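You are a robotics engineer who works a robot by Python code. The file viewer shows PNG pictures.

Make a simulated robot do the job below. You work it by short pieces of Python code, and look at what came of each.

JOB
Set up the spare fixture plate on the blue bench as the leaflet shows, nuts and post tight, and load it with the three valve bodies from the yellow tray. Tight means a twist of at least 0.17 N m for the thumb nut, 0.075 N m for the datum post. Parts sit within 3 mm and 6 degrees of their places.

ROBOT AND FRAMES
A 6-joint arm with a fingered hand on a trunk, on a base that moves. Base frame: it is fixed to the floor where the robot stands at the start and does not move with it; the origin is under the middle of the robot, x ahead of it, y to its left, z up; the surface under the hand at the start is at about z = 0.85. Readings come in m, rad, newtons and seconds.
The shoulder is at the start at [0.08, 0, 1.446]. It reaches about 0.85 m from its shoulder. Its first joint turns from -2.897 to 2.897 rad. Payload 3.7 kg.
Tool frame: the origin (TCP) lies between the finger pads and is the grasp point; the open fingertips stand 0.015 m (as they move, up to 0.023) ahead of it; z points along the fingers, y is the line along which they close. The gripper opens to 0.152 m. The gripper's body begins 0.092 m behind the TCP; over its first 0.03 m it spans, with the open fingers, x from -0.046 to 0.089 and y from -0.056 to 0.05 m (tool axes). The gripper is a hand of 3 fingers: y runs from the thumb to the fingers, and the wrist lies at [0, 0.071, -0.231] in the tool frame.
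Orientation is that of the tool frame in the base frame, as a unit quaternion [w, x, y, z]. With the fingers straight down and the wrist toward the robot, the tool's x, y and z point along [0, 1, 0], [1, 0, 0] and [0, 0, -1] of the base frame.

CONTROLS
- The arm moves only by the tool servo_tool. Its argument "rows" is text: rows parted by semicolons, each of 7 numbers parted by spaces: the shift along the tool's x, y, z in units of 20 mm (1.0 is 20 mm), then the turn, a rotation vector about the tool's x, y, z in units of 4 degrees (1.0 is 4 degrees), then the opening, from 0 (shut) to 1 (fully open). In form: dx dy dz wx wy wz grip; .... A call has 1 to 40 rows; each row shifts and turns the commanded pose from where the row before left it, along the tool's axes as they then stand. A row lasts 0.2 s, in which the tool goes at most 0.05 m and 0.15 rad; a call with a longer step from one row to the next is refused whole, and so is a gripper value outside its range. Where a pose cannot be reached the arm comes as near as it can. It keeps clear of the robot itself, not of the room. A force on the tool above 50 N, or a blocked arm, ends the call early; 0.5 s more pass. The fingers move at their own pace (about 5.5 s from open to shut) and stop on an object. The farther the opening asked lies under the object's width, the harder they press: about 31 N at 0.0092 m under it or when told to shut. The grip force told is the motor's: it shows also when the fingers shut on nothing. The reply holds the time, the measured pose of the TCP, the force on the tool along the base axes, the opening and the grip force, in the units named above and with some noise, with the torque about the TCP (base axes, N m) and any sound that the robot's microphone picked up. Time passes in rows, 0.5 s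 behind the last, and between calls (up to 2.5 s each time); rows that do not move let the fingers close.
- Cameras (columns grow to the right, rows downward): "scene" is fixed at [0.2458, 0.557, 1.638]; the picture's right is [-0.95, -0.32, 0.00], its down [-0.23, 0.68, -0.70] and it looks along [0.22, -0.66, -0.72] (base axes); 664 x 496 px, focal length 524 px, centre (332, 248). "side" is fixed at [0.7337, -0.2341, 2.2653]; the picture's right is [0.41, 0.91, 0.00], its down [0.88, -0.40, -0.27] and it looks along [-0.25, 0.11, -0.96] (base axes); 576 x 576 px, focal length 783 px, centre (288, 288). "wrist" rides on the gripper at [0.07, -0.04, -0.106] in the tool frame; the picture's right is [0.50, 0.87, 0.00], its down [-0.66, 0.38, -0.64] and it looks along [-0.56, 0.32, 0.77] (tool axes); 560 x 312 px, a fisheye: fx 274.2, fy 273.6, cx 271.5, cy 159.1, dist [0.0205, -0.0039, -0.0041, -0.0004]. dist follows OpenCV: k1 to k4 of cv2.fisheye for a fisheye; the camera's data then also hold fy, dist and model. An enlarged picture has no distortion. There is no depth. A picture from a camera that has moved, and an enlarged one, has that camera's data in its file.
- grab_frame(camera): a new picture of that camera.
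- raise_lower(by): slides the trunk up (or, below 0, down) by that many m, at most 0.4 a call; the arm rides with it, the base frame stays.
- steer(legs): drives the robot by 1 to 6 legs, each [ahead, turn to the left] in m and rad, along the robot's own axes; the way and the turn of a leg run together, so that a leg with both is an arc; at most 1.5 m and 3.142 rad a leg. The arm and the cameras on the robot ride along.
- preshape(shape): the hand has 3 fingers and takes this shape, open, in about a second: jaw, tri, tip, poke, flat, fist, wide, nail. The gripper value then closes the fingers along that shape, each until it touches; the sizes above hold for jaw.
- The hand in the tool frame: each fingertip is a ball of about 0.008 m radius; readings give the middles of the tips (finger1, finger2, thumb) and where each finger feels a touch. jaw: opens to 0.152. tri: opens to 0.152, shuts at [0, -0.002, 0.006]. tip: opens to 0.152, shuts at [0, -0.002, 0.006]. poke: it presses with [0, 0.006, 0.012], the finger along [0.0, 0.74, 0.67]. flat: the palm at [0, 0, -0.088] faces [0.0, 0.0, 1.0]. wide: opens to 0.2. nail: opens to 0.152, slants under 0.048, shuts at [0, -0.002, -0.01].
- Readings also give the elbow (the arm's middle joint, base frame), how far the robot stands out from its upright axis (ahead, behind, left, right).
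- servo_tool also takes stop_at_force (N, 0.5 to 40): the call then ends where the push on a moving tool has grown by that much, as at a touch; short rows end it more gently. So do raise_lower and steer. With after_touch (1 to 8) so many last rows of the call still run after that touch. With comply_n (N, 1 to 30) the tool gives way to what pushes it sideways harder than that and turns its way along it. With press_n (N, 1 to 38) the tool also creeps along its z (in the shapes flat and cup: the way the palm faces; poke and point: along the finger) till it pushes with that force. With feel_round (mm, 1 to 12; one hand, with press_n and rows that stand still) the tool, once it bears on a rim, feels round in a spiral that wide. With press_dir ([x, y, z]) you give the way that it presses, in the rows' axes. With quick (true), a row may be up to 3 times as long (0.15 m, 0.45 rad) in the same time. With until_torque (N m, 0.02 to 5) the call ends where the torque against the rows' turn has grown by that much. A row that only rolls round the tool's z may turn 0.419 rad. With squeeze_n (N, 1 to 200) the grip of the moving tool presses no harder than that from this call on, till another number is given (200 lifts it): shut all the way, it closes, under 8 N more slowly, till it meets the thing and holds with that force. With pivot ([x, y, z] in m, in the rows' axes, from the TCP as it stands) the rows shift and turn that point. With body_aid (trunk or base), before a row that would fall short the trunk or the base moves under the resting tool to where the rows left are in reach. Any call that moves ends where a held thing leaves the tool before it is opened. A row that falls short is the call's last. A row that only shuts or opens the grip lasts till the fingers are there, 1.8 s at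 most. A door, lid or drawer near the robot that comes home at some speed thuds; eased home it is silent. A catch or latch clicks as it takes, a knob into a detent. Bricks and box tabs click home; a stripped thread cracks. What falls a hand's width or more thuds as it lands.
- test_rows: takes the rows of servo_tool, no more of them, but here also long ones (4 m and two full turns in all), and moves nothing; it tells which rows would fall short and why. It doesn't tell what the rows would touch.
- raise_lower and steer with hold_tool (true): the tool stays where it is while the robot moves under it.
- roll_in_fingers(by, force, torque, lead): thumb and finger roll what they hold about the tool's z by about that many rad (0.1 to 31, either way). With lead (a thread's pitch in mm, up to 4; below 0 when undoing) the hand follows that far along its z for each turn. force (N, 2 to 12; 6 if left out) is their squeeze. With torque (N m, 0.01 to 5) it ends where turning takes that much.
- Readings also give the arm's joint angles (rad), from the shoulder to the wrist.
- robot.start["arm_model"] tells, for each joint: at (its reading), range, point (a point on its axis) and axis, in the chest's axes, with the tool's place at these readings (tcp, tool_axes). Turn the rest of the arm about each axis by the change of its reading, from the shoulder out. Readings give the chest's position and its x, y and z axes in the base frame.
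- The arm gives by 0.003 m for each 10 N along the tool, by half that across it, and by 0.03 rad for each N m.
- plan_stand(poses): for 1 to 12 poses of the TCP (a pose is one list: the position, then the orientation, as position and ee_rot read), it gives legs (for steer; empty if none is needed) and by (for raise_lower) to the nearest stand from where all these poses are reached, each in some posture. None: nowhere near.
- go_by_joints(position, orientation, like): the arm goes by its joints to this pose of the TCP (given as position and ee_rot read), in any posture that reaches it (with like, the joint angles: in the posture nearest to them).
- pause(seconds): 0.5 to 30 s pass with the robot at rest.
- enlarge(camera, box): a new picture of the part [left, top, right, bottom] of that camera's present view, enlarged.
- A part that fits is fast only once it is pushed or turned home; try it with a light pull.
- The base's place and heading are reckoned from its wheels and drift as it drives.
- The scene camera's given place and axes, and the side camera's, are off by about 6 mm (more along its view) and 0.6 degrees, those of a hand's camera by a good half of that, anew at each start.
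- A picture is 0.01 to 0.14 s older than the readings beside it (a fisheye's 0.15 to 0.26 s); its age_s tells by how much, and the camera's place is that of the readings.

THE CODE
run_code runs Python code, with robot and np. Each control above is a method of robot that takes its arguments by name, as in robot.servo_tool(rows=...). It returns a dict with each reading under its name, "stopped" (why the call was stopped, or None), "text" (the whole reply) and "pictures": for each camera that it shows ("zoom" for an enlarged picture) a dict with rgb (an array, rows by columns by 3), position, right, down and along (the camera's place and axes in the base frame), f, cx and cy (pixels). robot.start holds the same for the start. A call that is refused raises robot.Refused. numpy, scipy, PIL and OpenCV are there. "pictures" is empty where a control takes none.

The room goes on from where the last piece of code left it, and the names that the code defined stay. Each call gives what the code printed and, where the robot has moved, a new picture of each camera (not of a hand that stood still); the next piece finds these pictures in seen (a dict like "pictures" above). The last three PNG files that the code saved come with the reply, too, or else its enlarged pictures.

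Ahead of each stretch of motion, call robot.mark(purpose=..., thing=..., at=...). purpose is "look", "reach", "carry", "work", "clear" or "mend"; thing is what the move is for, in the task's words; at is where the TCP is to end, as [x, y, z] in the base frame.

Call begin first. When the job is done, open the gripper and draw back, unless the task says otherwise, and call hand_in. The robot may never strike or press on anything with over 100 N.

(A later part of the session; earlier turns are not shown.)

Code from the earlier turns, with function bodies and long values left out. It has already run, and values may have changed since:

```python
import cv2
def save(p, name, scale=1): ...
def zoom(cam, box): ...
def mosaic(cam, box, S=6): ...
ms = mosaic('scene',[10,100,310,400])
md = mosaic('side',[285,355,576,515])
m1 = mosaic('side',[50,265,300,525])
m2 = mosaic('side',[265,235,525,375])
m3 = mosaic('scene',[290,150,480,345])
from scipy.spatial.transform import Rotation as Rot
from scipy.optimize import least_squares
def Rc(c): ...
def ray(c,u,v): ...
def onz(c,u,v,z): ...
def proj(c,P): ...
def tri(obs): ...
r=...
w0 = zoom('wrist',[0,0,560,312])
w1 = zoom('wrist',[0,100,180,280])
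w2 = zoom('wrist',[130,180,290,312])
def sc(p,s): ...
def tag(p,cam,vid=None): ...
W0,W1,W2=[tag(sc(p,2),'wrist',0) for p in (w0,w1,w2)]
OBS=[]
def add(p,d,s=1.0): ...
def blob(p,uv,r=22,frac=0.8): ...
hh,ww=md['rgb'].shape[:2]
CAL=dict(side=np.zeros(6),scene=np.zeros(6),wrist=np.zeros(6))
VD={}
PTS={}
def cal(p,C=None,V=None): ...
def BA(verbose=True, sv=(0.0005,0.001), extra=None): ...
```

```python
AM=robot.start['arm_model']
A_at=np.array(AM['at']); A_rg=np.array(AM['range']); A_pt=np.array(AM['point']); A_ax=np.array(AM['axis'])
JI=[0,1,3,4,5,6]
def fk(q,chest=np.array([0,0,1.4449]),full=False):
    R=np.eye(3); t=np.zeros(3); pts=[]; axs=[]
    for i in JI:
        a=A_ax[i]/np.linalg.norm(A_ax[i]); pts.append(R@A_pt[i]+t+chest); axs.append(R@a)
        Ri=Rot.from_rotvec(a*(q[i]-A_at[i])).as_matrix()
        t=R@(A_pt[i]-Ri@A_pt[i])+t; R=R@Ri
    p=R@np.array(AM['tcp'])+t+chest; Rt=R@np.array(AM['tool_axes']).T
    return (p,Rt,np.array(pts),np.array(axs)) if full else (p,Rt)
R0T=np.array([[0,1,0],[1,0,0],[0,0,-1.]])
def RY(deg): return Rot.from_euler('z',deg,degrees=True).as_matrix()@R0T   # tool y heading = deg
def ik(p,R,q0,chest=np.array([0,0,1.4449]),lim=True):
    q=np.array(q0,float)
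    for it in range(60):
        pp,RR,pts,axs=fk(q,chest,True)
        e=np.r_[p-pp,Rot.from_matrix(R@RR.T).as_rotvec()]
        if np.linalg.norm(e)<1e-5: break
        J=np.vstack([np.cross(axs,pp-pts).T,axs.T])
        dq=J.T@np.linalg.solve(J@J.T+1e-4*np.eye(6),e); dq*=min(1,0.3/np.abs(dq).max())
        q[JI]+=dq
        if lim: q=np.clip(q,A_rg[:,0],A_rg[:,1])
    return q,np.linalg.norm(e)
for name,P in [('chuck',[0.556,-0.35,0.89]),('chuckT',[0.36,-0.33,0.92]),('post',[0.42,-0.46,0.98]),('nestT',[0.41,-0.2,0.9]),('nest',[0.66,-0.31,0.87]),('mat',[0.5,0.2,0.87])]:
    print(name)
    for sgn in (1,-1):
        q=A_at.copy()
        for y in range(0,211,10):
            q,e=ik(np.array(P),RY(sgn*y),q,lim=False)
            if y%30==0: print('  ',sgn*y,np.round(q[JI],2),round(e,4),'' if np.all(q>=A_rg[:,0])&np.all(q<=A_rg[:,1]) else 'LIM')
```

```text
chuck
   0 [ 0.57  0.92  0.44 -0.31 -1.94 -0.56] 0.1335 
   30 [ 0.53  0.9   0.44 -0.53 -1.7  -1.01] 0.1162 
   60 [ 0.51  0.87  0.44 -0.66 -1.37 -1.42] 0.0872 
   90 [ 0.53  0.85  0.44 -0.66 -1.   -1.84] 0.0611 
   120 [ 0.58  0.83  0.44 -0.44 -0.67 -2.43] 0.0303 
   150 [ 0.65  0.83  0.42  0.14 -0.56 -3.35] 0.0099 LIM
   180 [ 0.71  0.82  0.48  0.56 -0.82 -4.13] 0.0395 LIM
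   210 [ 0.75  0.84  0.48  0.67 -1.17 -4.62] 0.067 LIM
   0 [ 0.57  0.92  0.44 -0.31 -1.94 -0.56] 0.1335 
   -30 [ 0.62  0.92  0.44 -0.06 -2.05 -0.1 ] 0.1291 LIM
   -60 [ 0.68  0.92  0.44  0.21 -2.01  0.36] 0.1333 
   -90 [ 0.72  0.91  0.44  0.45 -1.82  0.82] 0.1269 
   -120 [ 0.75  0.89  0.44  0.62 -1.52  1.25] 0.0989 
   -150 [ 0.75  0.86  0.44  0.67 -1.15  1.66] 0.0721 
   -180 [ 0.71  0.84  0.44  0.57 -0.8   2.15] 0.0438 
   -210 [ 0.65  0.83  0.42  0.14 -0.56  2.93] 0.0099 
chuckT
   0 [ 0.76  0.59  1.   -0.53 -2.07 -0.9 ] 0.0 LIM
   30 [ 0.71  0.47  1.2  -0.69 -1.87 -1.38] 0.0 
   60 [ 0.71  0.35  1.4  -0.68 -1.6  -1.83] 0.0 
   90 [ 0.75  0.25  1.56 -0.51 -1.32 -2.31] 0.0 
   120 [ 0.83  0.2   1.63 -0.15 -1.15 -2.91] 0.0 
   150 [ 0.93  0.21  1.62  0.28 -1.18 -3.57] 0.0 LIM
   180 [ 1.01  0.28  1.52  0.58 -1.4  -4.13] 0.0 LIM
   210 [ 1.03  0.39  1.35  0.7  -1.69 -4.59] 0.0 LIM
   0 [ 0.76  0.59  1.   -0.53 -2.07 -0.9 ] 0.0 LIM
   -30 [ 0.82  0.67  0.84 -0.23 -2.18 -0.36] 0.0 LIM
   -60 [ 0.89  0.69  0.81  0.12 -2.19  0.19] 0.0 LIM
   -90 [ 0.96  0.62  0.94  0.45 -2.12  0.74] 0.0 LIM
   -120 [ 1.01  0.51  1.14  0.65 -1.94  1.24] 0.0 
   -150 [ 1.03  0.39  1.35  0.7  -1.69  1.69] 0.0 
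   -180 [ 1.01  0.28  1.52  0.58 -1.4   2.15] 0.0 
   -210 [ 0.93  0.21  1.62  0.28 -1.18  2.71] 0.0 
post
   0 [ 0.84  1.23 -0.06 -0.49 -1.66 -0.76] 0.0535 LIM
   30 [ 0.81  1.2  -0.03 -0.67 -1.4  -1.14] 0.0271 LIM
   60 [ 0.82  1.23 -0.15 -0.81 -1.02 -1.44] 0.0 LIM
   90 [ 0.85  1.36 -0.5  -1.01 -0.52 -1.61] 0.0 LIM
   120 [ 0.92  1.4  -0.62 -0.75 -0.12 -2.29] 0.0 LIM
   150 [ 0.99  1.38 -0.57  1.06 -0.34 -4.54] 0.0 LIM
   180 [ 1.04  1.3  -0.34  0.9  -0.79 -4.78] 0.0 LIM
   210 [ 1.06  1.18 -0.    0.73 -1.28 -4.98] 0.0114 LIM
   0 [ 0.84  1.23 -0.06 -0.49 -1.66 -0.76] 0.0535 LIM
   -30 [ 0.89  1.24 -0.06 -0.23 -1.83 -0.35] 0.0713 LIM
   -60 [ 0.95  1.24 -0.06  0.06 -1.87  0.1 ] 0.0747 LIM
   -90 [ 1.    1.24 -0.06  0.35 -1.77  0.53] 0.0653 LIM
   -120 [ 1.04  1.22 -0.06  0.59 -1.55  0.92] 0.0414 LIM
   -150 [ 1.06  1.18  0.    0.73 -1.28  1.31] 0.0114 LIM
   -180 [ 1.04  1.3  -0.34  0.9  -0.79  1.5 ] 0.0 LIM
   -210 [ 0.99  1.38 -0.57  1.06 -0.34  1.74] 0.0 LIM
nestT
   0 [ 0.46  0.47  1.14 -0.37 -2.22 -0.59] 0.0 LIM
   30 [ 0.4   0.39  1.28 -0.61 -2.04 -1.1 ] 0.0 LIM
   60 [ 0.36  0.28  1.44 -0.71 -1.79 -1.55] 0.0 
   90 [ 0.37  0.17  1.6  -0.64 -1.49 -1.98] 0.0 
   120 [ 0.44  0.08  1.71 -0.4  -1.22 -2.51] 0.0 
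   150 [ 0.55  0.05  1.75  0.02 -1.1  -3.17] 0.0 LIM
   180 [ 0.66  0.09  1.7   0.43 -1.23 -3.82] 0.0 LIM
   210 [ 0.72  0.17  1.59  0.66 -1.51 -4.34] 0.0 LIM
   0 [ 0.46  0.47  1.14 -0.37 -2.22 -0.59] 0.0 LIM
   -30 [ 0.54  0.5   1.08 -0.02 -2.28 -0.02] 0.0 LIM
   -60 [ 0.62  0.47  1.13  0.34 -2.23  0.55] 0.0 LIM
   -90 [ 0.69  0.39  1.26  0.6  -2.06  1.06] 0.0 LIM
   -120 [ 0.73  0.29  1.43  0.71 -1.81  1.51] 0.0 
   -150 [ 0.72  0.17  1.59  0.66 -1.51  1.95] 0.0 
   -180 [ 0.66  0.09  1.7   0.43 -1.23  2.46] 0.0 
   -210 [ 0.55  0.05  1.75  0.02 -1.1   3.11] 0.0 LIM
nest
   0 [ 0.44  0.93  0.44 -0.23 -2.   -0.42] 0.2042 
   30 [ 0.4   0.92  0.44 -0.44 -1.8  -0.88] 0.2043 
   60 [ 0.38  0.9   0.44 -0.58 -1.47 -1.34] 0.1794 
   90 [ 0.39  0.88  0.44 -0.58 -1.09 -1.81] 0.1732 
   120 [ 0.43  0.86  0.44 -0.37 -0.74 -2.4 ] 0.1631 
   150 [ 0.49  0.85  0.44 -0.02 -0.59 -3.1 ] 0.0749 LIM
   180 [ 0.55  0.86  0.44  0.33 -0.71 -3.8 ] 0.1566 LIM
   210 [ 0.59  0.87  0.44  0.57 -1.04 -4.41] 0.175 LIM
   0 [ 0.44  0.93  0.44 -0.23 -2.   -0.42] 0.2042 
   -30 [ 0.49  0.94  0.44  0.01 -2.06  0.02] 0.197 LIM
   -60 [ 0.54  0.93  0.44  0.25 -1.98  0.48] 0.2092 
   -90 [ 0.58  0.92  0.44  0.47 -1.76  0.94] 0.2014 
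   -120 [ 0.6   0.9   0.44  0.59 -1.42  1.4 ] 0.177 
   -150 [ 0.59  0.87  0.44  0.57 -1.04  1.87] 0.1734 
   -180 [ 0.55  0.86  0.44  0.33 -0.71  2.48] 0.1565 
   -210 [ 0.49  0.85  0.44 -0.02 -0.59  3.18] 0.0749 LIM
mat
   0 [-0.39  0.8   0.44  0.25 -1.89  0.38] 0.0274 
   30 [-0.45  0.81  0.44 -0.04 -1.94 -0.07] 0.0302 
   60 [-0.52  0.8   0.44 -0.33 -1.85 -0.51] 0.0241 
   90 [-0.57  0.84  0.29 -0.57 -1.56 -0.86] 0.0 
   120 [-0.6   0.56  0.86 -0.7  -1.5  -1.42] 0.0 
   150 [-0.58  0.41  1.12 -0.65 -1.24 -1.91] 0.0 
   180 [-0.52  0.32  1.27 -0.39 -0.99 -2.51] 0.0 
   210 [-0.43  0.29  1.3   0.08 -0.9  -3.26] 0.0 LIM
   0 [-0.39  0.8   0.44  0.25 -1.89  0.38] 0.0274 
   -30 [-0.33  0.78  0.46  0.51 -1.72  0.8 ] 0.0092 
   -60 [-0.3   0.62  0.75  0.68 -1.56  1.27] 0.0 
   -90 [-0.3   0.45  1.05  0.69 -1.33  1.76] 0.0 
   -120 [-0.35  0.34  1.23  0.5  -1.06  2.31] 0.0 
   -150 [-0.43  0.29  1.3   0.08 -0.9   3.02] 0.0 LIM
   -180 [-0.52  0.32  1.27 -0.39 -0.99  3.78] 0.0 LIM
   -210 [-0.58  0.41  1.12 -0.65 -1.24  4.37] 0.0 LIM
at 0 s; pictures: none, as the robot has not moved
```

```python
M1=cal(m1); M2=cal(m2); M3=cal(m3); MS=cal(ms); cW2=cal(W2); cW1=cal(W1)
zp=PTS['h01'][2]
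for n,a,b in [('studL',(863,362),(676,391)),('studR',(424.5,465.5),(820,182)),('dowel',(523.5,511),(748,231)),('nd0',(1062,214),(683,561)),('nd1',(1146.5,583.5),(372,445))]:
    print(n, tri([(M1,*a),(M3,*b)]))
print('poststud base',onz(M1,306,783,zp),'top',onz(M1,298,777,zp+0.012))
print('pins',tri([(M1,890,1006),(cW2,320,892)]),tri([(M1,834,1150),(cW2,427,966)]),tri([(M1,830,1121),(cW2,393,956)]),tri([(M1,767,1043),(cW2,252,943)]))
print('nest corner',tri([(M1,908,1374),(cW2,711,781)]),'bore',tri([(M1,1049,1371),(cW2,834,808)]))
for uv in [(908,1374),(951,1484),(1384,1289),(1339,1181),(961,1414),(1331,1248)]: print(onz(M1,*uv,0.855))
for uv in [(1049,1371),(1235,1287),(980,1343),(1078,1299),(1120,1402),(1021,1447),(1166,1260),(1264,1215),(1307,1318),(1209,1362)]: print(onz(M1,*uv,0.872))
for uv in [(563,1033),(588,1223),(622,1119),(711,1162),(1067.5,1038.5)]: print(onz(M1,*uv,0.8562))
for uv in [(729,1066),(924,1066),(826,967),(826,1165)]: print(onz(M1,*uv,0.90))
m4=tag(mosaic('scene',[185,300,340,465]),'scene'); save(m4,'a.png',1.6)
m5=tag(mosaic('scene',[340,255,410,320]),'scene'); save(m5,'b.png',3)
w3=tag(sc(zoom('wrist',[0,0,130,130]),2),'wrist',0); save(w3,'c.png')
```

```text
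studL (array([ 0.3687, -0.262 ,  0.9009]), [0.0, 0.0])
studR (array([ 0.3442, -0.3927,  0.9006]), [0.0001, 0.0001])
dowel (array([ 0.3657, -0.3722,  0.8876]), [0.0001, 0.0001])
nd0 (array([ 0.3487, -0.1896,  0.8925]), [0.0001, 0.0001])
nd1 (array([ 0.4635, -0.2113,  0.8926]), [0.0001, 0.0001])
poststud base [ 0.4135 -0.4613  0.8803] top [ 0.4136 -0.4609  0.8923]
pins (array([ 0.5492, -0.3268,  0.9102]), [0.0002, 0.0002]) (array([ 0.5799, -0.3567,  0.9102]), [0.0002, 0.0002]) (array([ 0.5719, -0.3546,  0.9101]), [0.0001, 0.0001]) (array([ 0.5444, -0.3628,  0.9099]), [0.0002, 0.0002])
nest corner (array([ 0.6415, -0.3661,  0.8561]), [0.0001, 0.0001]) bore (array([ 0.6587, -0.3272,  0.8725]), [0.0003, 0.0003])
[ 0.6414 -0.3662  0.855 ]
[ 0.675  -0.3667  0.855 ]
[ 0.6765 -0.2301  0.855 ]
[ 0.6429 -0.2296  0.855 ]
[ 0.6581 -0.3565  0.855 ]
[ 0.6595 -0.2395  0.855 ]
[ 0.6585 -0.3274  0.872 ]
[ 0.659  -0.2692  0.872 ]
[ 0.6431 -0.3424  0.872 ]
[ 0.6434 -0.3119  0.872 ]
[ 0.6748 -0.3122  0.872 ]
[ 0.6745 -0.3429  0.872 ]
[ 0.6438 -0.2844  0.872 ]
[ 0.6439 -0.2534  0.872 ]
[ 0.6755 -0.2538  0.872 ]
[ 0.6751 -0.2845  0.872 ]
[ 0.509  -0.4218  0.8562]
[ 0.5633 -0.4352  0.8562]
[ 0.5395 -0.4151  0.8562]
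[ 0.5619 -0.3958  0.8562]
[ 0.5721 -0.2861  0.8562]
[ 0.5443 -0.3761  0.9   ]
[ 0.5674 -0.3251  0.9   ]
[ 0.5297 -0.3401  0.9   ]
[ 0.5815 -0.3613  0.9   ]
at 0 s; pictures: a.png, b.png, c.png
```

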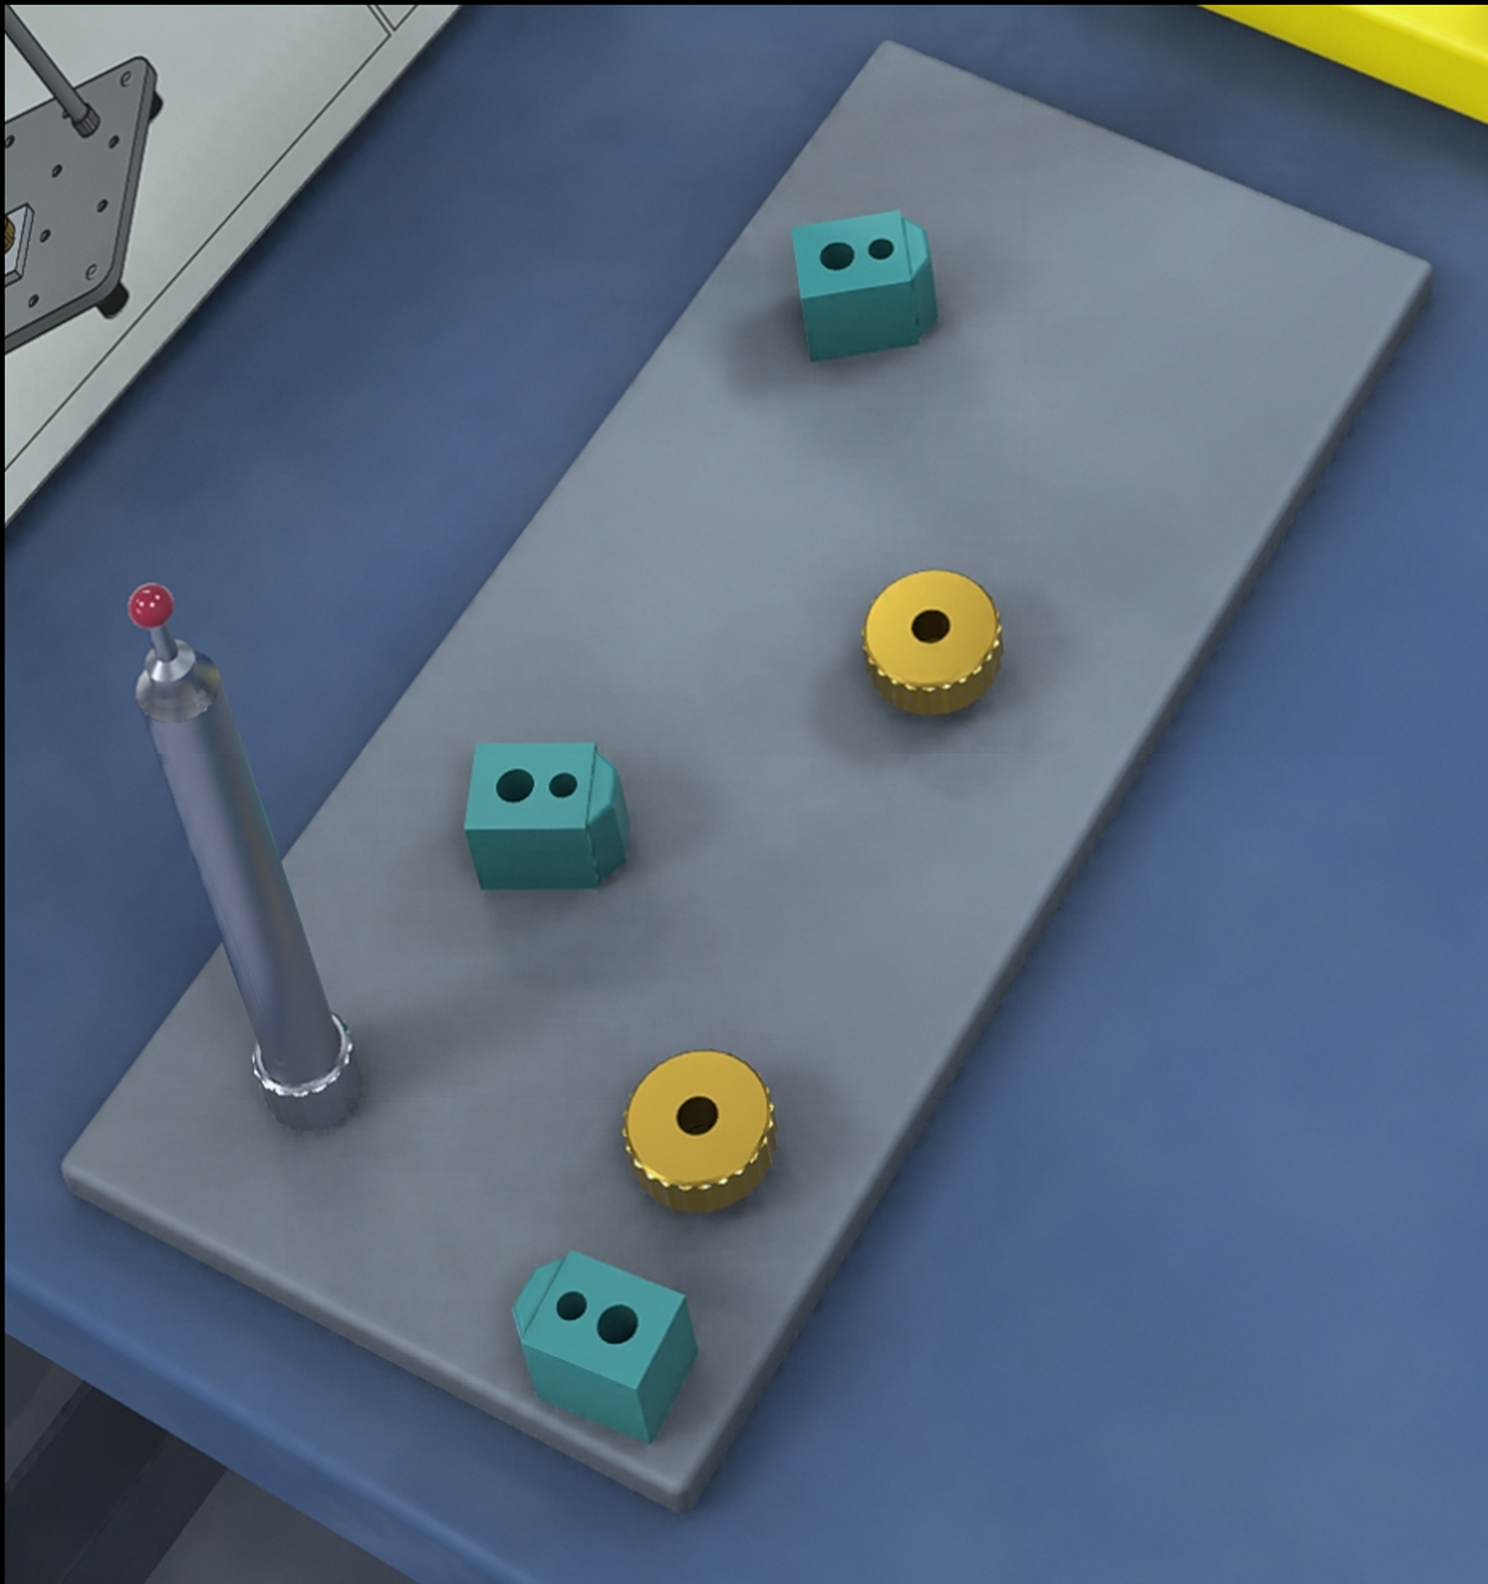

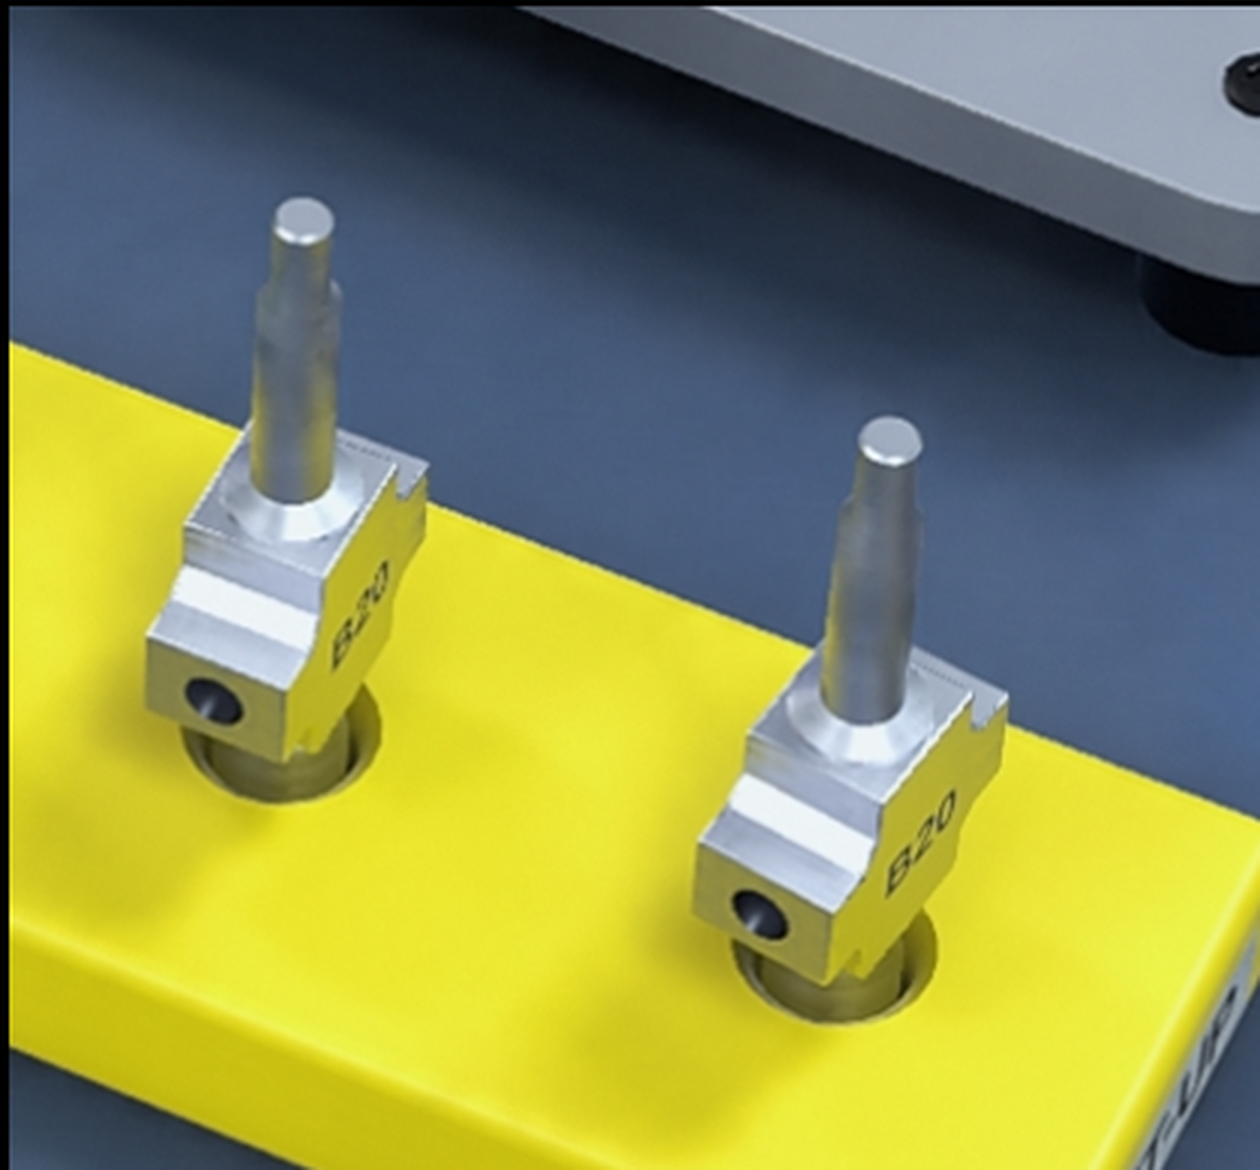

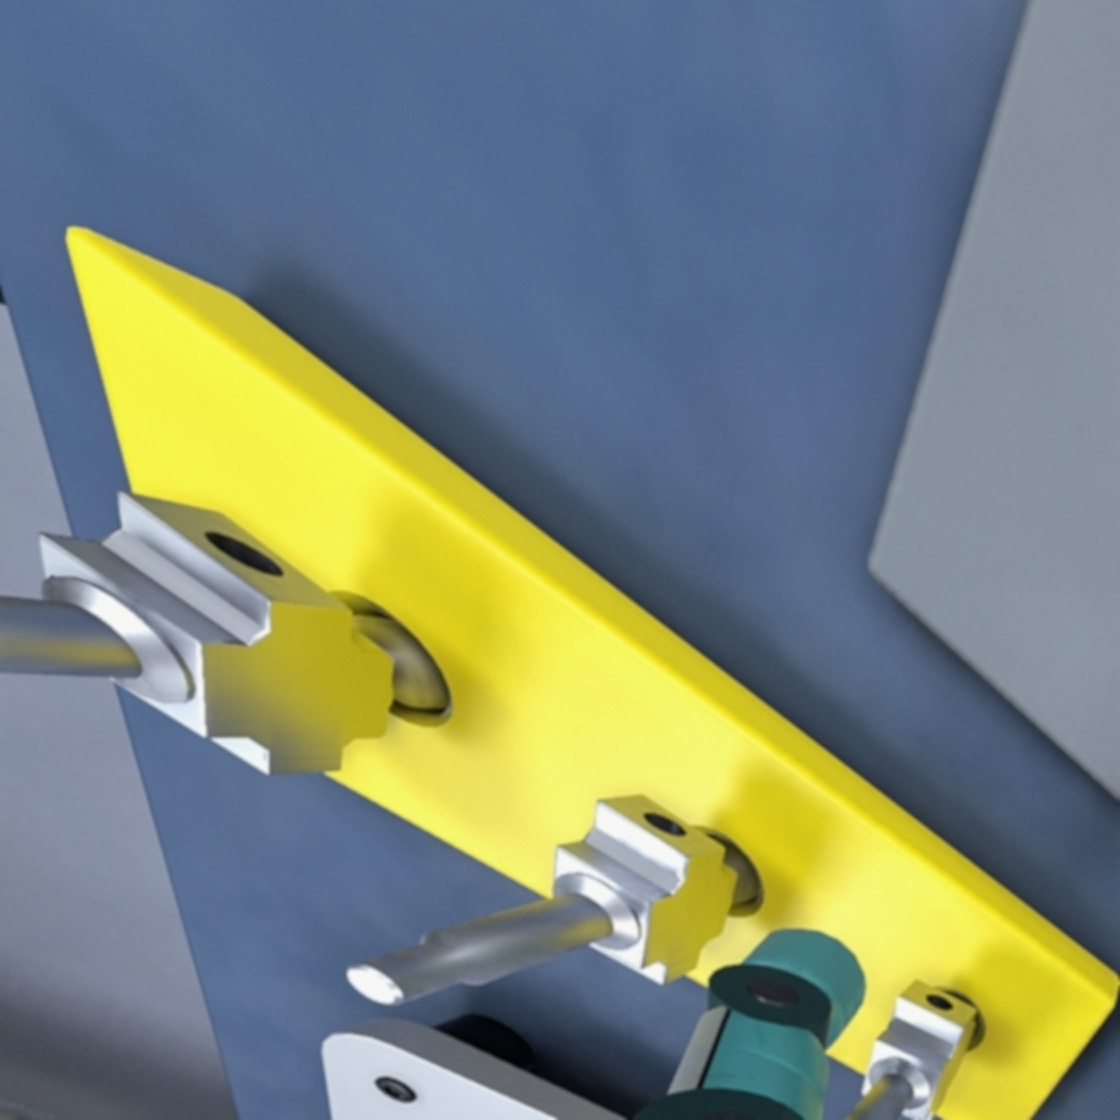

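```python
print('J3',onz(M2,1295,180,0.878),onz(M2,1306,204,0.878),'N2',onz(M2,1190,244,0.873))
L1=np.linalg.norm(A_pt[3]-A_pt[1]); L2=np.linalg.norm(A_pt[5]-A_pt[3]); print(L1,L2)
WT=np.array(AM['tool_axes'])@(A_pt[5]-np.array(AM['tcp'])); print(WT)
def pitch(v): return np.arctan2(v[2],np.hypot(v[0],v[1]))
a1_0=pitch(A_pt[3]-A_pt[1]); a2_0=pitch(A_pt[5]-A_pt[3])
def ikc(p,R,base=(0,0,0),zc=1.4449):
    B=Rot.from_euler('z',base[2]).as_matrix()
    p=B.T@(np.array(p)-[base[0],base[1],zc]); R=B.T@R
    w=p+R@WT-A_pt[1]; D=np.linalg.norm(w)
    if D>=L1+L2: return None,-(D-L1-L2)*10-0.2
    b1=np.arccos((L1**2+D**2-L2**2)/(2*L1*D)); b2=np.arccos((L2**2+D**2-L1**2)/(2*L2*D))
    a1=pitch(w)-b1; a2=pitch(w)+b2
    q=A_at.copy(); q[0]=-np.arctan2(w[1],w[0]); q[1]+=a1-a1_0; q[3]+=(a2-a1)-(a2_0-a1_0)
    n=lambda v:v/np.linalg.norm(v)
    R3=(Rot.from_rotvec(n(A_ax[0])*(q[0]-A_at[0]))*Rot.from_rotvec(n(A_ax[1])*(q[1]-A_at[1]+q[3]-A_at[3]))).as_matrix()
    # wrist at zero
    Rz=(Rot.from_rotvec(-n(A_ax[4])*A_at[4])*Rot.from_rotvec(-n(A_ax[5])*A_at[5])*Rot.from_rotvec(-n(A_ax[6])*A_at[6])).as_matrix()@np.array(AM['tool_axes']).T
    ex=n(A_ax[4]); ey=n(A_ax[3]); E=np.array([ex,ey,np.cross(ex,ey)]).T
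    e=Rot.from_matrix(E.T@R3.T@R@Rz.T@E).as_euler('XYX')
    wr=lambda a:(a+np.pi)%(2*np.pi)-np.pi
    q[4:]=[wr(e[0]+np.pi),-e[1],wr(e[2]+np.pi)]
    return q, np.min(np.minimum(q-A_rg[:,0],A_rg[:,1]-q)[JI])
print(ikc([0.36,-0.33,0.92],RY(60)))
sites=dict(ck=([0.556,-0.35,0.895],55),ckT=([0.356,-0.327,0.93],58),n1=([0.48,0.135,0.873],130),n2=([0.48,0.223,0.873],133),
 j1=([0.522,0.07,0.88],89),j2=([0.53,0.187,0.88],201),j3=([0.483,0.26,0.88],120),jT=([0.356,-0.327,0.97],49),
 post=([0.547,0.239,0.97],150),postT=([0.4135,-0.461,1.0],70),nest=([0.659,-0.298,0.87],59),nest2=([0.659,-0.298,0.87],119),nestT=([0.406,-0.2,0.91],139),nestT2=([0.406,-0.2,0.91],19),v1=([0.345,-0.04,0.93],100),vT=([0.38,-0.195,0.98],100))
def rng(P,base,zc,m=0.03):
    sh=np.array(base[:2])+0.08*np.array([np.cos(base[2]),np.sin(base[2])]); ts=np.degrees(np.arctan2(sh[1]-P[1],sh[0]-P[0]))%360
    ok=[t for t in range(int(ts)-180,int(ts)+1,2) if ikc(P,RY(t),base,zc)[1]>m]
    return (min(ok),max(ok)) if ok else None
for base in [(0,0,0),(0.07,-0.015,-0.45),(0.1,-0.025,-0.5)]:
    print(base)
    for n,(P,t) in sites.items():
        print('  ',n,t,[rng(P,base,zc) for zc in (1.475,1.42,1.36,1.3,1.24)])
```

```text
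J3 [0.4764 0.2682 0.878 ] [0.4846 0.2676 0.878 ] N2 [0.4804 0.2305 0.873 ]
0.3431293050731751 0.2639985984811282
[-0.0001  0.0706 -0.2306]
(array([ 0.7059,  0.3527,  0.    ,  1.4035, -0.6846, -1.5977, -1.8288]), np.float64(0.4094428804153547))
(0, 0, 0)
   ck 55 [None, (115, 137), (83, 135), (65, 135), (53, 133)]
   ckT 58 [(8, 122), (30, 120), (48, 120), (64, 118), (90, 114)]
   n1 130 [(58, 192), (78, 190), (102, 190), (118, 188), (136, 186)]
   n2 133 [(107, 203), (65, 201), (103, 199), (121, 199), (137, 197)]
   j1 89 [(72, 182), (54, 180), (88, 180), (104, 178), (122, 176)]
   j2 201 [(120, 196), (88, 194), (84, 194), (108, 192), (124, 190)]
   j3 120 [(124, 206), (90, 204), (100, 204), (122, 202), (138, 200)]
   jT 49 [(26, 122), (42, 120), (58, 118), (80, 116), None]
   post 150 [(109, 199), (85, 197), (109, 197), (125, 195), (141, 193)]
   postT 70 [(51, 117), (35, 117), (21, 115), (11, 113), (45, 113)]
   nest 59 [None, None, None, None, (124, 144)]
   nest2 119 [None, None, None, None, (124, 144)]
   nestT 139 [(32, 140), (52, 140), (68, 138), (86, 136), (116, 132)]
   nestT2 19 [(32, 140), (52, 140), (68, 138), (86, 136), (116, 132)]
   v1 100 [(77, 163), (91, 163), (109, 161), None, None]
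   vT 100 [(58, 138), (72, 136), (92, 134), None, None]
(0.07, -0.015, -0.45)
   ck 55 [(72, 138), (42, 136), (14, 134), (46, 134), (62, 132)]
   ckT 58 [(25, 119), (41, 119), (57, 117), (79, 113), None]
   n1 130 [(58, 202), (98, 200), (118, 200), (134, 198), (154, 196)]
   n2 133 [(92, 212), (90, 210), (118, 210), (136, 208), (152, 206)]
   j1 89 [(29, 191), (87, 189), (107, 187), (123, 187), (143, 183)]
   j2 201 [(101, 205), (51, 203), (109, 201), (125, 201), (143, 199)]
   j3 120 [(116, 216), (74, 214), (118, 212), (136, 212), (152, 210)]
   jT 49 [(37, 119), (51, 117), (71, 115), None, None]
   post 150 [(91, 207), (107, 205), (127, 205), (143, 203), (161, 201)]
   postT 70 [(-27, 115), (27, 113), (45, 111), (61, 109), (87, 107)]
   nest 59 [None, (122, 148), (90, 146), (70, 146), (54, 144)]
   nest2 119 [None, (122, 148), (90, 146), (70, 146), (54, 144)]
   nestT 139 [(46, 142), (62, 142), (78, 140), (100, 138), None]
   nestT2 19 [(46, 142), (62, 142), (78, 140), (100, 138), None]
   v1 100 [(92, 176), (108, 176), (124, 134), None, None]
   vT 100 [(66, 140), (82, 138), (108, 134), None, None]
(0.1, -0.025, -0.5)
   ck 55 [(45, 137), (13, 135), (37, 133), (55, 133), (71, 131)]
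   ckT 58 [(25, 117), (41, 115), (57, 115), (83, 111), None]
   n1 130 [(78, 206), (106, 204), (124, 204), (140, 202), (162, 198)]
   n2 133 [(80, 216), (102, 214), (126, 214), (142, 212), (160, 210)]
   j1 89 [(68, 194), (96, 192), (112, 192), (130, 190), (152, 186)]
   j2 201 [(88, 208), (90, 206), (116, 206), (132, 204), (150, 202)]
   j3 120 [(111, 219), (45, 217), (125, 217), (141, 215), (157, 213)]
   jT 49 [(37, 117), (51, 115), (73, 113), None, None]
   post 150 [(76, 210), (116, 208), (134, 208), (150, 206), (172, 202)]
   postT 70 [(17, 111), (33, 111), (49, 109), (69, 107), None]
   nest 59 [(132, 150), (90, 148), (64, 146), (42, 144), (52, 144)]
   nest2 119 [(132, 150), (90, 148), (64, 146), (42, 144), (52, 144)]
   nestT 139 [(49, 143), (65, 141), (81, 141), (103, 137), None]
   nestT2 19 [(49, 143), (65, 141), (81, 141), (103, 137), None]
   v1 100 [(99, 181), (113, 181), None, None, None]
   vT 100 [(69, 139), (83, 139), None, None, None]
at 0 s; pictures: none, as the robot has not moved
```

```python
from scipy.spatial.transform import Slerp
from scipy.ndimage import gaussian_filter1d
def q2R(q): return Rot.from_quat([q[1],q[2],q[3],q[0]]).as_matrix()
def R2q(R):
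    q=Rot.from_matrix(R).as_quat(); return [float(q[3]),float(q[0]),float(q[1]),float(q[2])]
def yaw(R): return np.degrees(np.arctan2(R[1,1],R[0,1]))
S=dict(robot.start); CMD=dict(p=np.array([0.5364,-0.0375,0.9221]),R=RY(0),g=1.0); BASE=np.zeros(3); LOG=[]
def upd(r,show=True):
    S.update({k:v for k,v in r.items() if k!='pictures'}); LOG.append({k:v for k,v in r.items() if k!='pictures'})
    if show:
        R=q2R(r['ee_rot'])
        print(r['text']); print('>> yaw %.2f'%yaw(R),'tool z',R[:,2],'| cmd',CMD['p'],'%.2f'%yaw(CMD['R']),'| err mm',np.round((np.array(r['position'])-CMD['p'])*1000,1))
    return r
def path(wps,v=0.025,w=0.10,sm=0.08,nmin=3):
    P=[CMD['p']]+[np.array(a[0],float) for a in wps]; Rs=Rot.from_matrix([CMD['R']]+[RY(a[1]) if np.isscalar(a[1]) else a[1] for a in wps])
    d=[max(np.linalg.norm(P[i+1]-P[i])/v,(Rs[i+1]*Rs[i].inv()).magnitude()/w,1e-3) for i in range(len(wps))]
    T=np.r_[0,np.cumsum(d)]; n=max(nmin,int(np.ceil(T[-1]*1.15))+1)
    N=400; tt=np.linspace(0,T[-1],N); PP=np.array([np.interp(tt,T,np.array(P)[:,k]) for k in range(3)]).T
    Q=Slerp(T,Rs)(np.clip(tt,0,T[-1])).as_quat()
    for i in range(1,N):
        if Q[i]@Q[i-1]<0: Q[i]*=-1
    X=np.c_[PP,Q]
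    if len(wps)>1 and sm>0:
        E=np.vstack([2*X[0]-X[:0:-1],X,2*X[-1]-X[-2::-1]]); X=gaussian_filter1d(E,sm*N/2,axis=0)[N-1:2*N-1]
    u=np.arange(1,n+1)/n; s=0.35*u+0.65*(0.5-0.5*np.cos(np.pi*u))
    Y=np.array([np.interp(s*T[-1],tt,X[:,k]) for k in range(7)]).T
    return [(y[:3],Rot.from_quat(y[3:]).as_matrix()) for y in Y]
def torows(poses,g):
    p,R=CMD['p'],CMD['R']; rows=[]
    gs=[g]*len(poses) if np.isscalar(g) else g
    for (p2,R2),gg in zip(poses,gs):
        a=R.T@(p2-p)/0.02; b=Rot.from_matrix(R.T@R2).as_rotvec(degrees=True)/4
        rows.append(' '.join('%.4f'%x for x in [*a,*b,gg])); p,R=p2,R2
    return ';'.join(rows)
def check(poses,g=None):
    zc=S['chest position'][2]
    ms_=[ikc(p,R,BASE,zc) for p,R in poses]
    print('rows',len(poses),'margins',np.round([m[1] for m in ms_],2),'qend',ms_[-1][0])
    print(robot.test_rows(rows=torows(poses,CMD['g'] if g is None else g))['text'])
def run(poses,g=None,show=True,**kw):
    g=CMD['g'] if g is None else g
    r=robot.servo_tool(rows=torows(poses,g),**kw)
    CMD.update(p=poses[-1][0].copy(),R=poses[-1][1].copy(),g=g if np.isscalar(g) else g[-1])
    return upd(r,show)
def tilt(R,axis_heading,deg):
    a=np.radians(axis_heading); return Rot.from_rotvec(np.radians(deg)*np.array([np.cos(a),np.sin(a),0])).as_matrix()@R
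ps=path([([0.54,-0.030,0.972],tilt(RY(8),90,-11)),([0.53,-0.06,1.005],RY(62))])
check(ps,0.6)
```

```text
rows 15 margins [-0.11 -0.19 -0.25 -0.29 -0.3  -0.3  -0.29 -0.27 -0.25 -0.23 -0.2  -0.18 -0.16 -0.14 -0.13] qend [-0.0048  0.6094  0.      1.2867 -0.7332 -2.1334 -1.4065]
would fall short: row 1, 2, 3, 4 (row 1: joint 5 at its end (1 is at the shoulder); short by 0.008 m and 0.035 rad; no clear posture reaches the last pose from here; it does with the tool turned by [0.157, -0.506, 0.0] rad about the base axes; with body_aid the robot looks for a place from which the rows are in reach)
fingertips at the last pose, as now bent (base frame): [[0.486, 0.011, 1.0], [0.614, -0.057, 1.0], [0.491, -0.134, 1.0]]
at 0 s; pictures: scene, wrist, side
```

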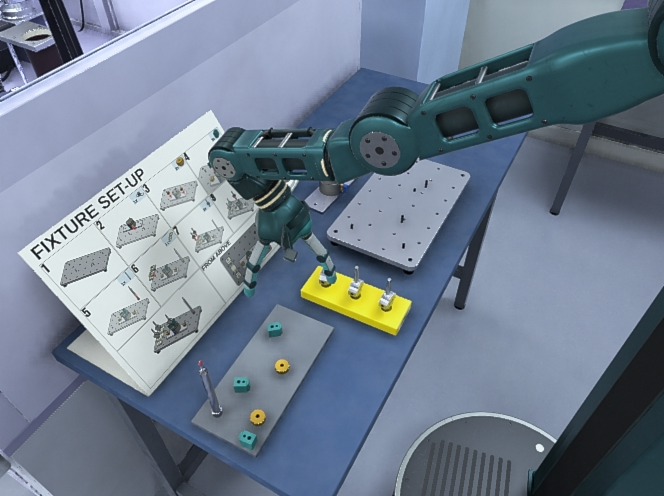

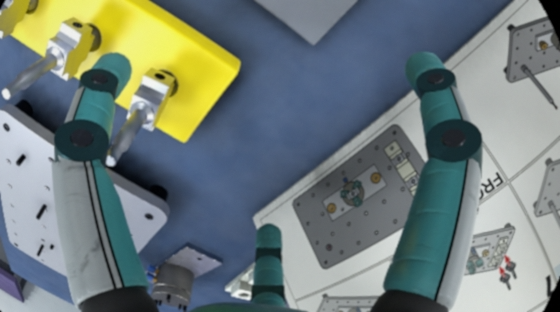

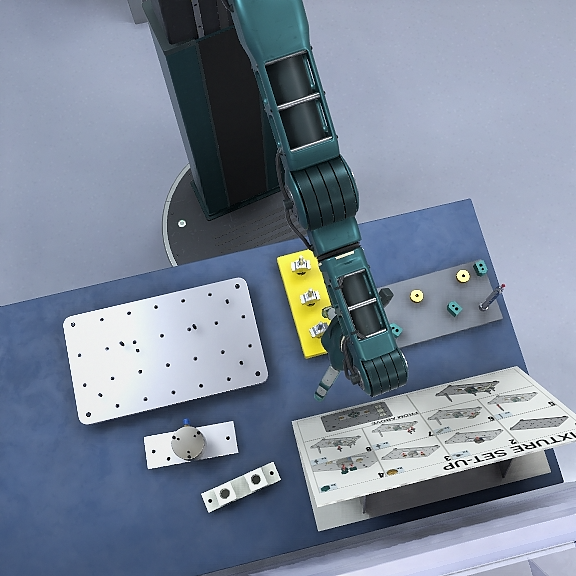

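```python
for tl,x in [(-8,0.57),(-10,0.58),(-5,0.57),(-3,0.565)]:
    ps=path([([x,-0.034,0.968],tilt(RY(6),90,tl)),([0.56,-0.06,1.0],RY(84))])
    print(tl,x,np.round([ikc(p,R)[1] for p,R in ps],2))
```

```text
-8 0.57 [-0.05 -0.1  -0.13 -0.16 -0.17 -0.17 -0.16 -0.16 -0.14 -0.12 -0.1  -0.07 -0.04 -0.01  0.02  0.05  0.08  0.1   0.12  0.13]
-10 0.58 [-0.05 -0.08 -0.1  -0.12 -0.13 -0.13 -0.13 -0.13 -0.12 -0.11 -0.09 -0.06 -0.03 -0.01  0.02  0.05  0.08  0.1   0.12  0.13]
-5 0.57 [-0.04 -0.07 -0.1  -0.12 -0.14 -0.14 -0.14 -0.14 -0.13 -0.12 -0.1  -0.07 -0.04 -0.01  0.02  0.05  0.07  0.1   0.12  0.13]
-3 0.565 [-0.04 -0.07 -0.1  -0.13 -0.14 -0.15 -0.15 -0.15 -0.14 -0.12 -0.1  -0.08 -0.05 -0.02  0.02  0.05  0.07  0.1   0.12  0.13]
at 0 s; pictures: none, as the robot has not moved
```

```python
cW0=cal(W0)
T0=np.array([0.5364,-0.0375,0.9221])
for n,v,a,b in [('f1 mid',MS,(1478,1015),(772,537)),('f1 dist',MS,(1459,1108),(745,470)),('th mid',M3,(186,654),(343,537)),('th dist',M3,(228,741),(366,470))]:
    P,e=tri([(v,*a),(cW0,*b)]); print(n,R0T.T@(P-T0),e)
lfn=np.cross(PTS['lfBL']-PTS['lfBR'],PTS['lfTR']-PTS['lfBR']); lfn/=np.linalg.norm(lfn); lfn*=-np.sign(lfn[0]); print(lfn)
def handpts(p,R,r):
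    out=[]
    for a in (30,150,270):
        d=np.array([np.cos(np.radians(a)),np.sin(np.radians(a)),0])
        K=[d*0.04+[0,0,-0.09],d*(0.035+0.45*r)+[0,0,-0.04],d*(r+0.002)+[0,0,-0.015],d*r+[0,0,0.006]]
        for i in range(3):
            for t in np.linspace(0,1,6): out.append(K[i]*(1-t)+K[i+1]*t)
    out.append([0.075,-0.043,-0.11])
    return p+np.array(out)@R.T
def dvert(H,top):
    return np.min(np.sqrt(((H[:,:2]-top[:2])**2).sum(1)+np.maximum(H[:,2]-top[2],0)**2))
qe,m=ikc([0.56,-0.06,1.0],RY(86)); print(qe,m)
q0=A_at.copy(); q0[5]=-2.005
n=18; ps=[]
for i in range(1,n+1):
    u=i/n; s=0.35*u+0.65*(0.5-0.5*np.cos(np.pi*u))
    q=q0+(qe-q0)*s; q[1]+=0.075*np.sin(np.pi*s**0.6); q[0]-=0.02*np.sin(np.pi*s**0.6)
    ps.append(fk(q))
for i,(p,R) in enumerate(ps):
    H=handpts(p,R,max(0.084-0.0027*i,0.055)); print(p,'%.0f'%yaw(R),R[:,2],'valves %.3f %.3f'%(dvert(H,PTS['v3']),dvert(H,PTS['v2'])),'leaf %.3f'%((H-PTS['lfBR'])@lfn).min())
check(ps,0.6)
```

```text
f1 mid [ 0.0674  0.0249 -0.0518] [0.0003, 0.0003]
f1 dist [ 0.0758  0.0311 -0.018 ] [0.0, 0.0]
th mid [ 0.01   -0.0714 -0.0506] [0.0, 0.0]
th dist [ 0.0087 -0.0834 -0.0161] [0.0003, 0.0003]
[-0.8503  0.1599  0.5014]
[-0.0215  0.6127  0.      1.2613 -0.7312 -1.8596 -1.7019] 0.14755804433818143
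[ 0.5547 -0.0348  0.9339] 3 [ 0.0454  0.0068 -0.9989] valves 0.021 0.063 leaf 0.041
[ 0.5678 -0.0325  0.9425] 6 [ 0.0809  0.0182 -0.9966] valves 0.025 0.078 leaf 0.034
[ 0.5804 -0.03    0.9507] 10 [ 0.1163  0.0333 -0.9927] valves 0.036 0.094 leaf 0.027
[ 0.5917 -0.0275  0.9583] 15 [ 0.149   0.0514 -0.9875] valves 0.050 0.109 leaf 0.021
[ 0.6013 -0.0252  0.9653] 20 [ 0.1761  0.0714 -0.9818] valves 0.064 0.124 leaf 0.016
[ 0.6084 -0.0234  0.9713] 26 [ 0.1954  0.0915 -0.9765] valves 0.077 0.138 leaf 0.013
[ 0.6128 -0.0224  0.9762] 33 [ 0.2052  0.1097 -0.9725] valves 0.089 0.149 leaf 0.012
[ 0.6143 -0.0223  0.98  ] 40 [ 0.2052  0.1239 -0.9708] valves 0.098 0.159 leaf 0.014
[ 0.6131 -0.0234  0.9829] 47 [ 0.196   0.1324 -0.9716] valves 0.105 0.166 leaf 0.018
[ 0.6095 -0.0257  0.9851] 53 [ 0.1788  0.134  -0.9747] valves 0.110 0.165 leaf 0.024
[ 0.604  -0.0291  0.987 ] 60 [ 0.1559  0.1283 -0.9794] valves 0.112 0.164 leaf 0.032
[ 0.5972 -0.0334  0.9888] 65 [ 0.1295  0.1159 -0.9848] valves 0.112 0.164 leaf 0.040
[ 0.5898 -0.0384  0.9906] 71 [ 0.1019  0.098  -0.99  ] valves 0.112 0.162 leaf 0.047
[ 0.5823 -0.0436  0.9926] 75 [ 0.0749  0.0767 -0.9942] valves 0.101 0.150 leaf 0.054
[ 0.5752 -0.0487  0.9947] 79 [ 0.0503  0.0541 -0.9973] valves 0.091 0.139 leaf 0.061
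[ 0.5689 -0.0533  0.9968] 82 [ 0.0291  0.0326 -0.999 ] valves 0.082 0.130 leaf 0.068
[ 0.5638 -0.0572  0.9986] 84 [ 0.0122  0.014  -0.9998] valves 0.076 0.124 leaf 0.073
[ 0.56   -0.06    1.0001] 86 [ 0.0001 -0.0001 -1.    ] valves 0.072 0.119 leaf 0.077
rows 18 margins [0.01 0.01 0.02 0.02 0.03 0.04 0.05 0.06 0.07 0.09 0.1  0.11 0.12 0.13 0.13 0.14 0.14 0.15] qend [-0.0215  0.6129  0.      1.2613 -0.7314 -1.8596 -1.7019]
every row is in reach
fingertips at the last pose, as now bent (base frame): [[0.49, -0.013, 0.995], [0.636, -0.023, 0.995], [0.554, -0.144, 0.995]]
at 0 s; pictures: scene, wrist, side
```

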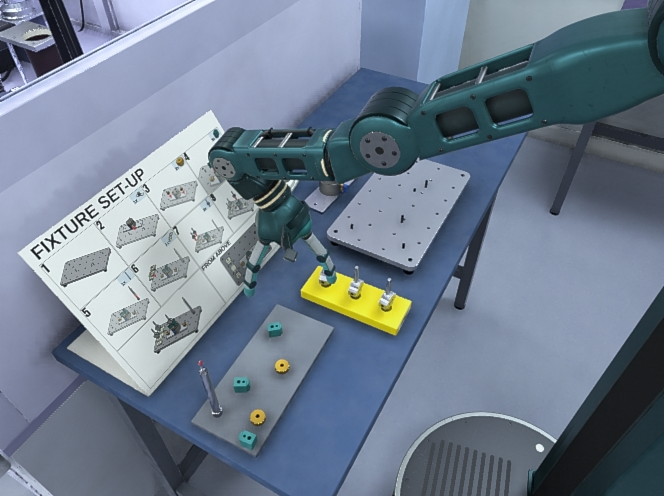

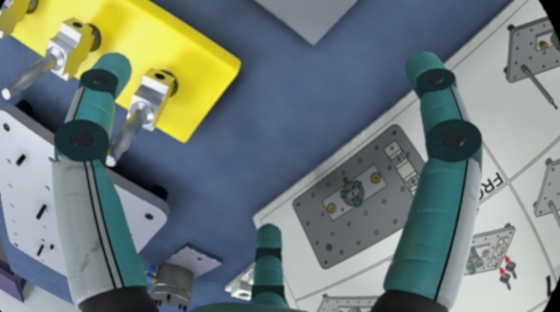

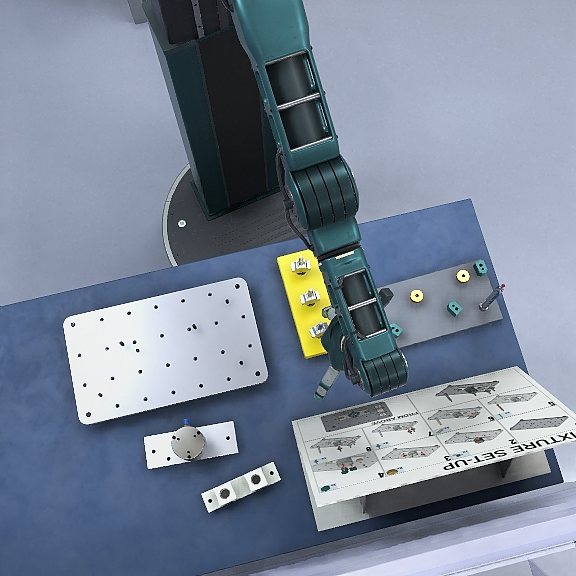

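```python
pe=np.array([0.545,-0.06,0.995]); qe,m=ikc(pe,RY(88)); print(qe,m)
n=18; ps=[]
for i in range(1,n+1):
    u=i/n; s=0.35*u+0.65*(0.5-0.5*np.cos(np.pi*u))
    q=q0+(qe-q0)*s; q[1]+=0.02*np.sin(np.pi*s**0.4)**2; q[0]-=0.025*np.sin(np.pi*s**0.6); q[3]+=0.12*np.sin(np.pi*s); q[1]-=0.09*np.sin(np.pi*s)
    ps.append(fk(q))
ps[-1]=(pe,RY(88))
for i,(p,R) in enumerate(ps):
    H=handpts(p,R,max(0.084-0.0027*i,0.055)); print(p,'%.0f'%yaw(R),'valves %.3f %.3f'%(dvert(H,PTS['v3']),dvert(H,PTS['v2'])),'leaf %.3f'%((H-PTS['lfBR'])@lfn).min(), '%.2f'%ikc(p,R)[1])
for s in np.linspace(0.1,1,10):
    a=-0.45*s; rr=0.083/-0.45; b=np.array([rr*np.sin(a),rr*(1-np.cos(a)),0]); B=Rot.from_euler('z',a).as_matrix()
    H=handpts(b+B@pe,B@RY(88),0.055); print(b+B@pe,'%.3f'%((H-PTS['lfBR'])@lfn).min())
```

```text
[-0.0226  0.5526  0.      1.3523 -0.7339 -1.8611 -1.7484] 0.146022254820541
[ 0.5457 -0.0334  0.9244] 3 valves 0.023 0.054 leaf 0.044 0.01
[ 0.553  -0.0301  0.9256] 6 valves 0.021 0.064 leaf 0.038 0.01
[ 0.5596 -0.0269  0.9261] 10 valves 0.021 0.073 leaf 0.032 0.02
[ 0.565  -0.0238  0.9261] 15 valves 0.025 0.082 leaf 0.027 0.02
[ 0.5688 -0.021   0.9262] 21 valves 0.031 0.091 leaf 0.023 0.03
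[ 0.5708 -0.019   0.9268] 27 valves 0.037 0.099 leaf 0.022 0.04
[ 0.5711 -0.0179  0.9285] 34 valves 0.043 0.105 leaf 0.023 0.05
[ 0.5699 -0.018   0.9314] 41 valves 0.048 0.110 leaf 0.027 0.06
[ 0.5677 -0.0195  0.9357] 48 valves 0.054 0.107 leaf 0.033 0.07
[ 0.5649 -0.0223  0.9414] 55 valves 0.060 0.106 leaf 0.040 0.08
[ 0.5618 -0.0262  0.9482] 61 valves 0.066 0.110 leaf 0.049 0.10
[ 0.5587 -0.0312  0.9558] 67 valves 0.072 0.118 leaf 0.057 0.11
[ 0.5558 -0.0367  0.9637] 72 valves 0.077 0.125 leaf 0.063 0.12
[ 0.553  -0.0424  0.9716] 77 valves 0.074 0.117 leaf 0.070 0.12
[ 0.5505 -0.0479  0.9791] 81 valves 0.067 0.111 leaf 0.076 0.13
[ 0.5483 -0.0529  0.9857] 84 valves 0.062 0.107 leaf 0.081 0.14
[ 0.5464 -0.057   0.9911] 86 valves 0.059 0.104 leaf 0.085 0.14
[ 0.545 -0.06   0.995] 88 valves 0.058 0.102 leaf 0.088 0.15
[ 0.55   -0.0846  0.995 ] 0.079
[ 0.554  -0.1095  0.995 ] 0.070
[ 0.5568 -0.1345  0.995 ] 0.063
[ 0.5585 -0.1596  0.995 ] 0.056
[ 0.559  -0.1847  0.995 ] 0.051
[ 0.5584 -0.2099  0.995 ] 0.046
[ 0.5567 -0.235   0.995 ] 0.043
[ 0.5539 -0.26    0.995 ] 0.040
[ 0.5499 -0.2848  0.995 ] 0.039
[ 0.5449 -0.3094  0.995 ] 0.039
at 0 s; pictures: none, as the robot has not moved
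```

```python
best=None
for a in (0,0.01,0.02,0.03):
  for b in (0,0.05,0.1,0.2):
    for c in (0.025,0.05):
      for pw in (1,0.8):
        ps=[]
        for i in range(1,21):
            u=i/20; s=0.35*u+0.65*(0.5-0.5*np.cos(np.pi*u))
            q=q0+(qe-q0)*s; q[5]=q0[5]+(qe[5]-q0[5])*s**3; q[1]+=a*np.sin(np.pi*s**0.4)**2-0.6*b*np.sin(np.pi*s); q[0]-=c*np.sin(np.pi*s**0.6); q[3]+=b*np.sin(np.pi*s)
            q[6]=q0[6]+(qe[6]-q0[6])*s**(1/pw); q[4]=q0[4]+(qe[4]-q0[4])*s**(1/pw)
            ps.append(fk(q))
        ps[-1]=(pe,RY(88))
        Hs_=[handpts(p,R,max(0.084-0.0027*i,0.055)) for i,(p,R) in enumerate(ps)]
        cv=min(min(dvert(H,PTS['v3']),dvert(H,PTS['v2'])) for H in Hs_); cl=min(((H-PTS['lfBR'])@lfn).min() for H in Hs_)
        if best is None or min(cv+0.005,cl)>best[0]: best=(min(cv+0.005,cl),cv,cl,a,b,c,pw,ps)
print(best[:-1]); ps=best[-1]
check(ps,0.6)
assert best[1]>0.024 and best[2]>0.028
robot.mark(purpose='reach',thing='chuck',at=[0.556,-0.35,0.895])
r=run(ps,0.6)
```

```text
(np.float64(0.032016124292891725), np.float64(0.028194300751124012), np.float64(0.032016124292891725), 0, 0.2, 0.05, 0.8)
rows 20 margins [0.   0.   0.   0.   0.   0.   0.01 0.01 0.01 0.02 0.03 0.04 0.05 0.07 0.08 0.1  0.11 0.13 0.14 0.15] qend [-0.0226  0.5526  0.      1.3523 -0.7339 -1.8611 -1.7484]
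every row is in reach
fingertips at the last pose, as now bent (base frame): [[0.474, -0.016, 0.99], [0.62, -0.021, 0.99], [0.542, -0.144, 0.99]]
t: 4.4
position: [0.5447, -0.0604, 0.996]
ee_rot: [-0.001, 0.019, 1.0, 0.002]
wrist_force: [0.9, -0.6, 0.3]
torque: [-0.02, -0.02, -0.04]
grip_width: 0.091
grip_force: 0.1
shape: jaw
fingertips: [[0.0458, 0.0263, 0.0071], [-0.0459, 0.0273, 0.0069], [0.0, -0.0536, 0.0057]]
joint angles: [-0.021, 0.553, 0.0, 1.354, -0.731, -1.864, -1.749]
elbow: [0.2914, 0.0051, 1.1729]
joints allow a turn about the tool's z of: [0.175, -1.222]
trunk travel left (down, up): [-0.806, 0.034]
robot x, y, heading: [-0.0026, 0.0018, -0.0]
stands out: [0.622, 0.268, 0.304, 0.304]
chest position: [-0.0002, 0.0, 1.4449]
chest axes: [[1.0, 0.0, -0.0001], [0.0, 1.0, 0.0], [0.0001, 0.0, 1.0]]
>> yaw 87.82 tool z [-0.0019  0.004  -1.    ] | cmd [ 0.545 -0.06   0.995] 88.00 | err mm [-0.3 -0.4  1. ]
at 4 s; pictures: scene, wrist, side
```

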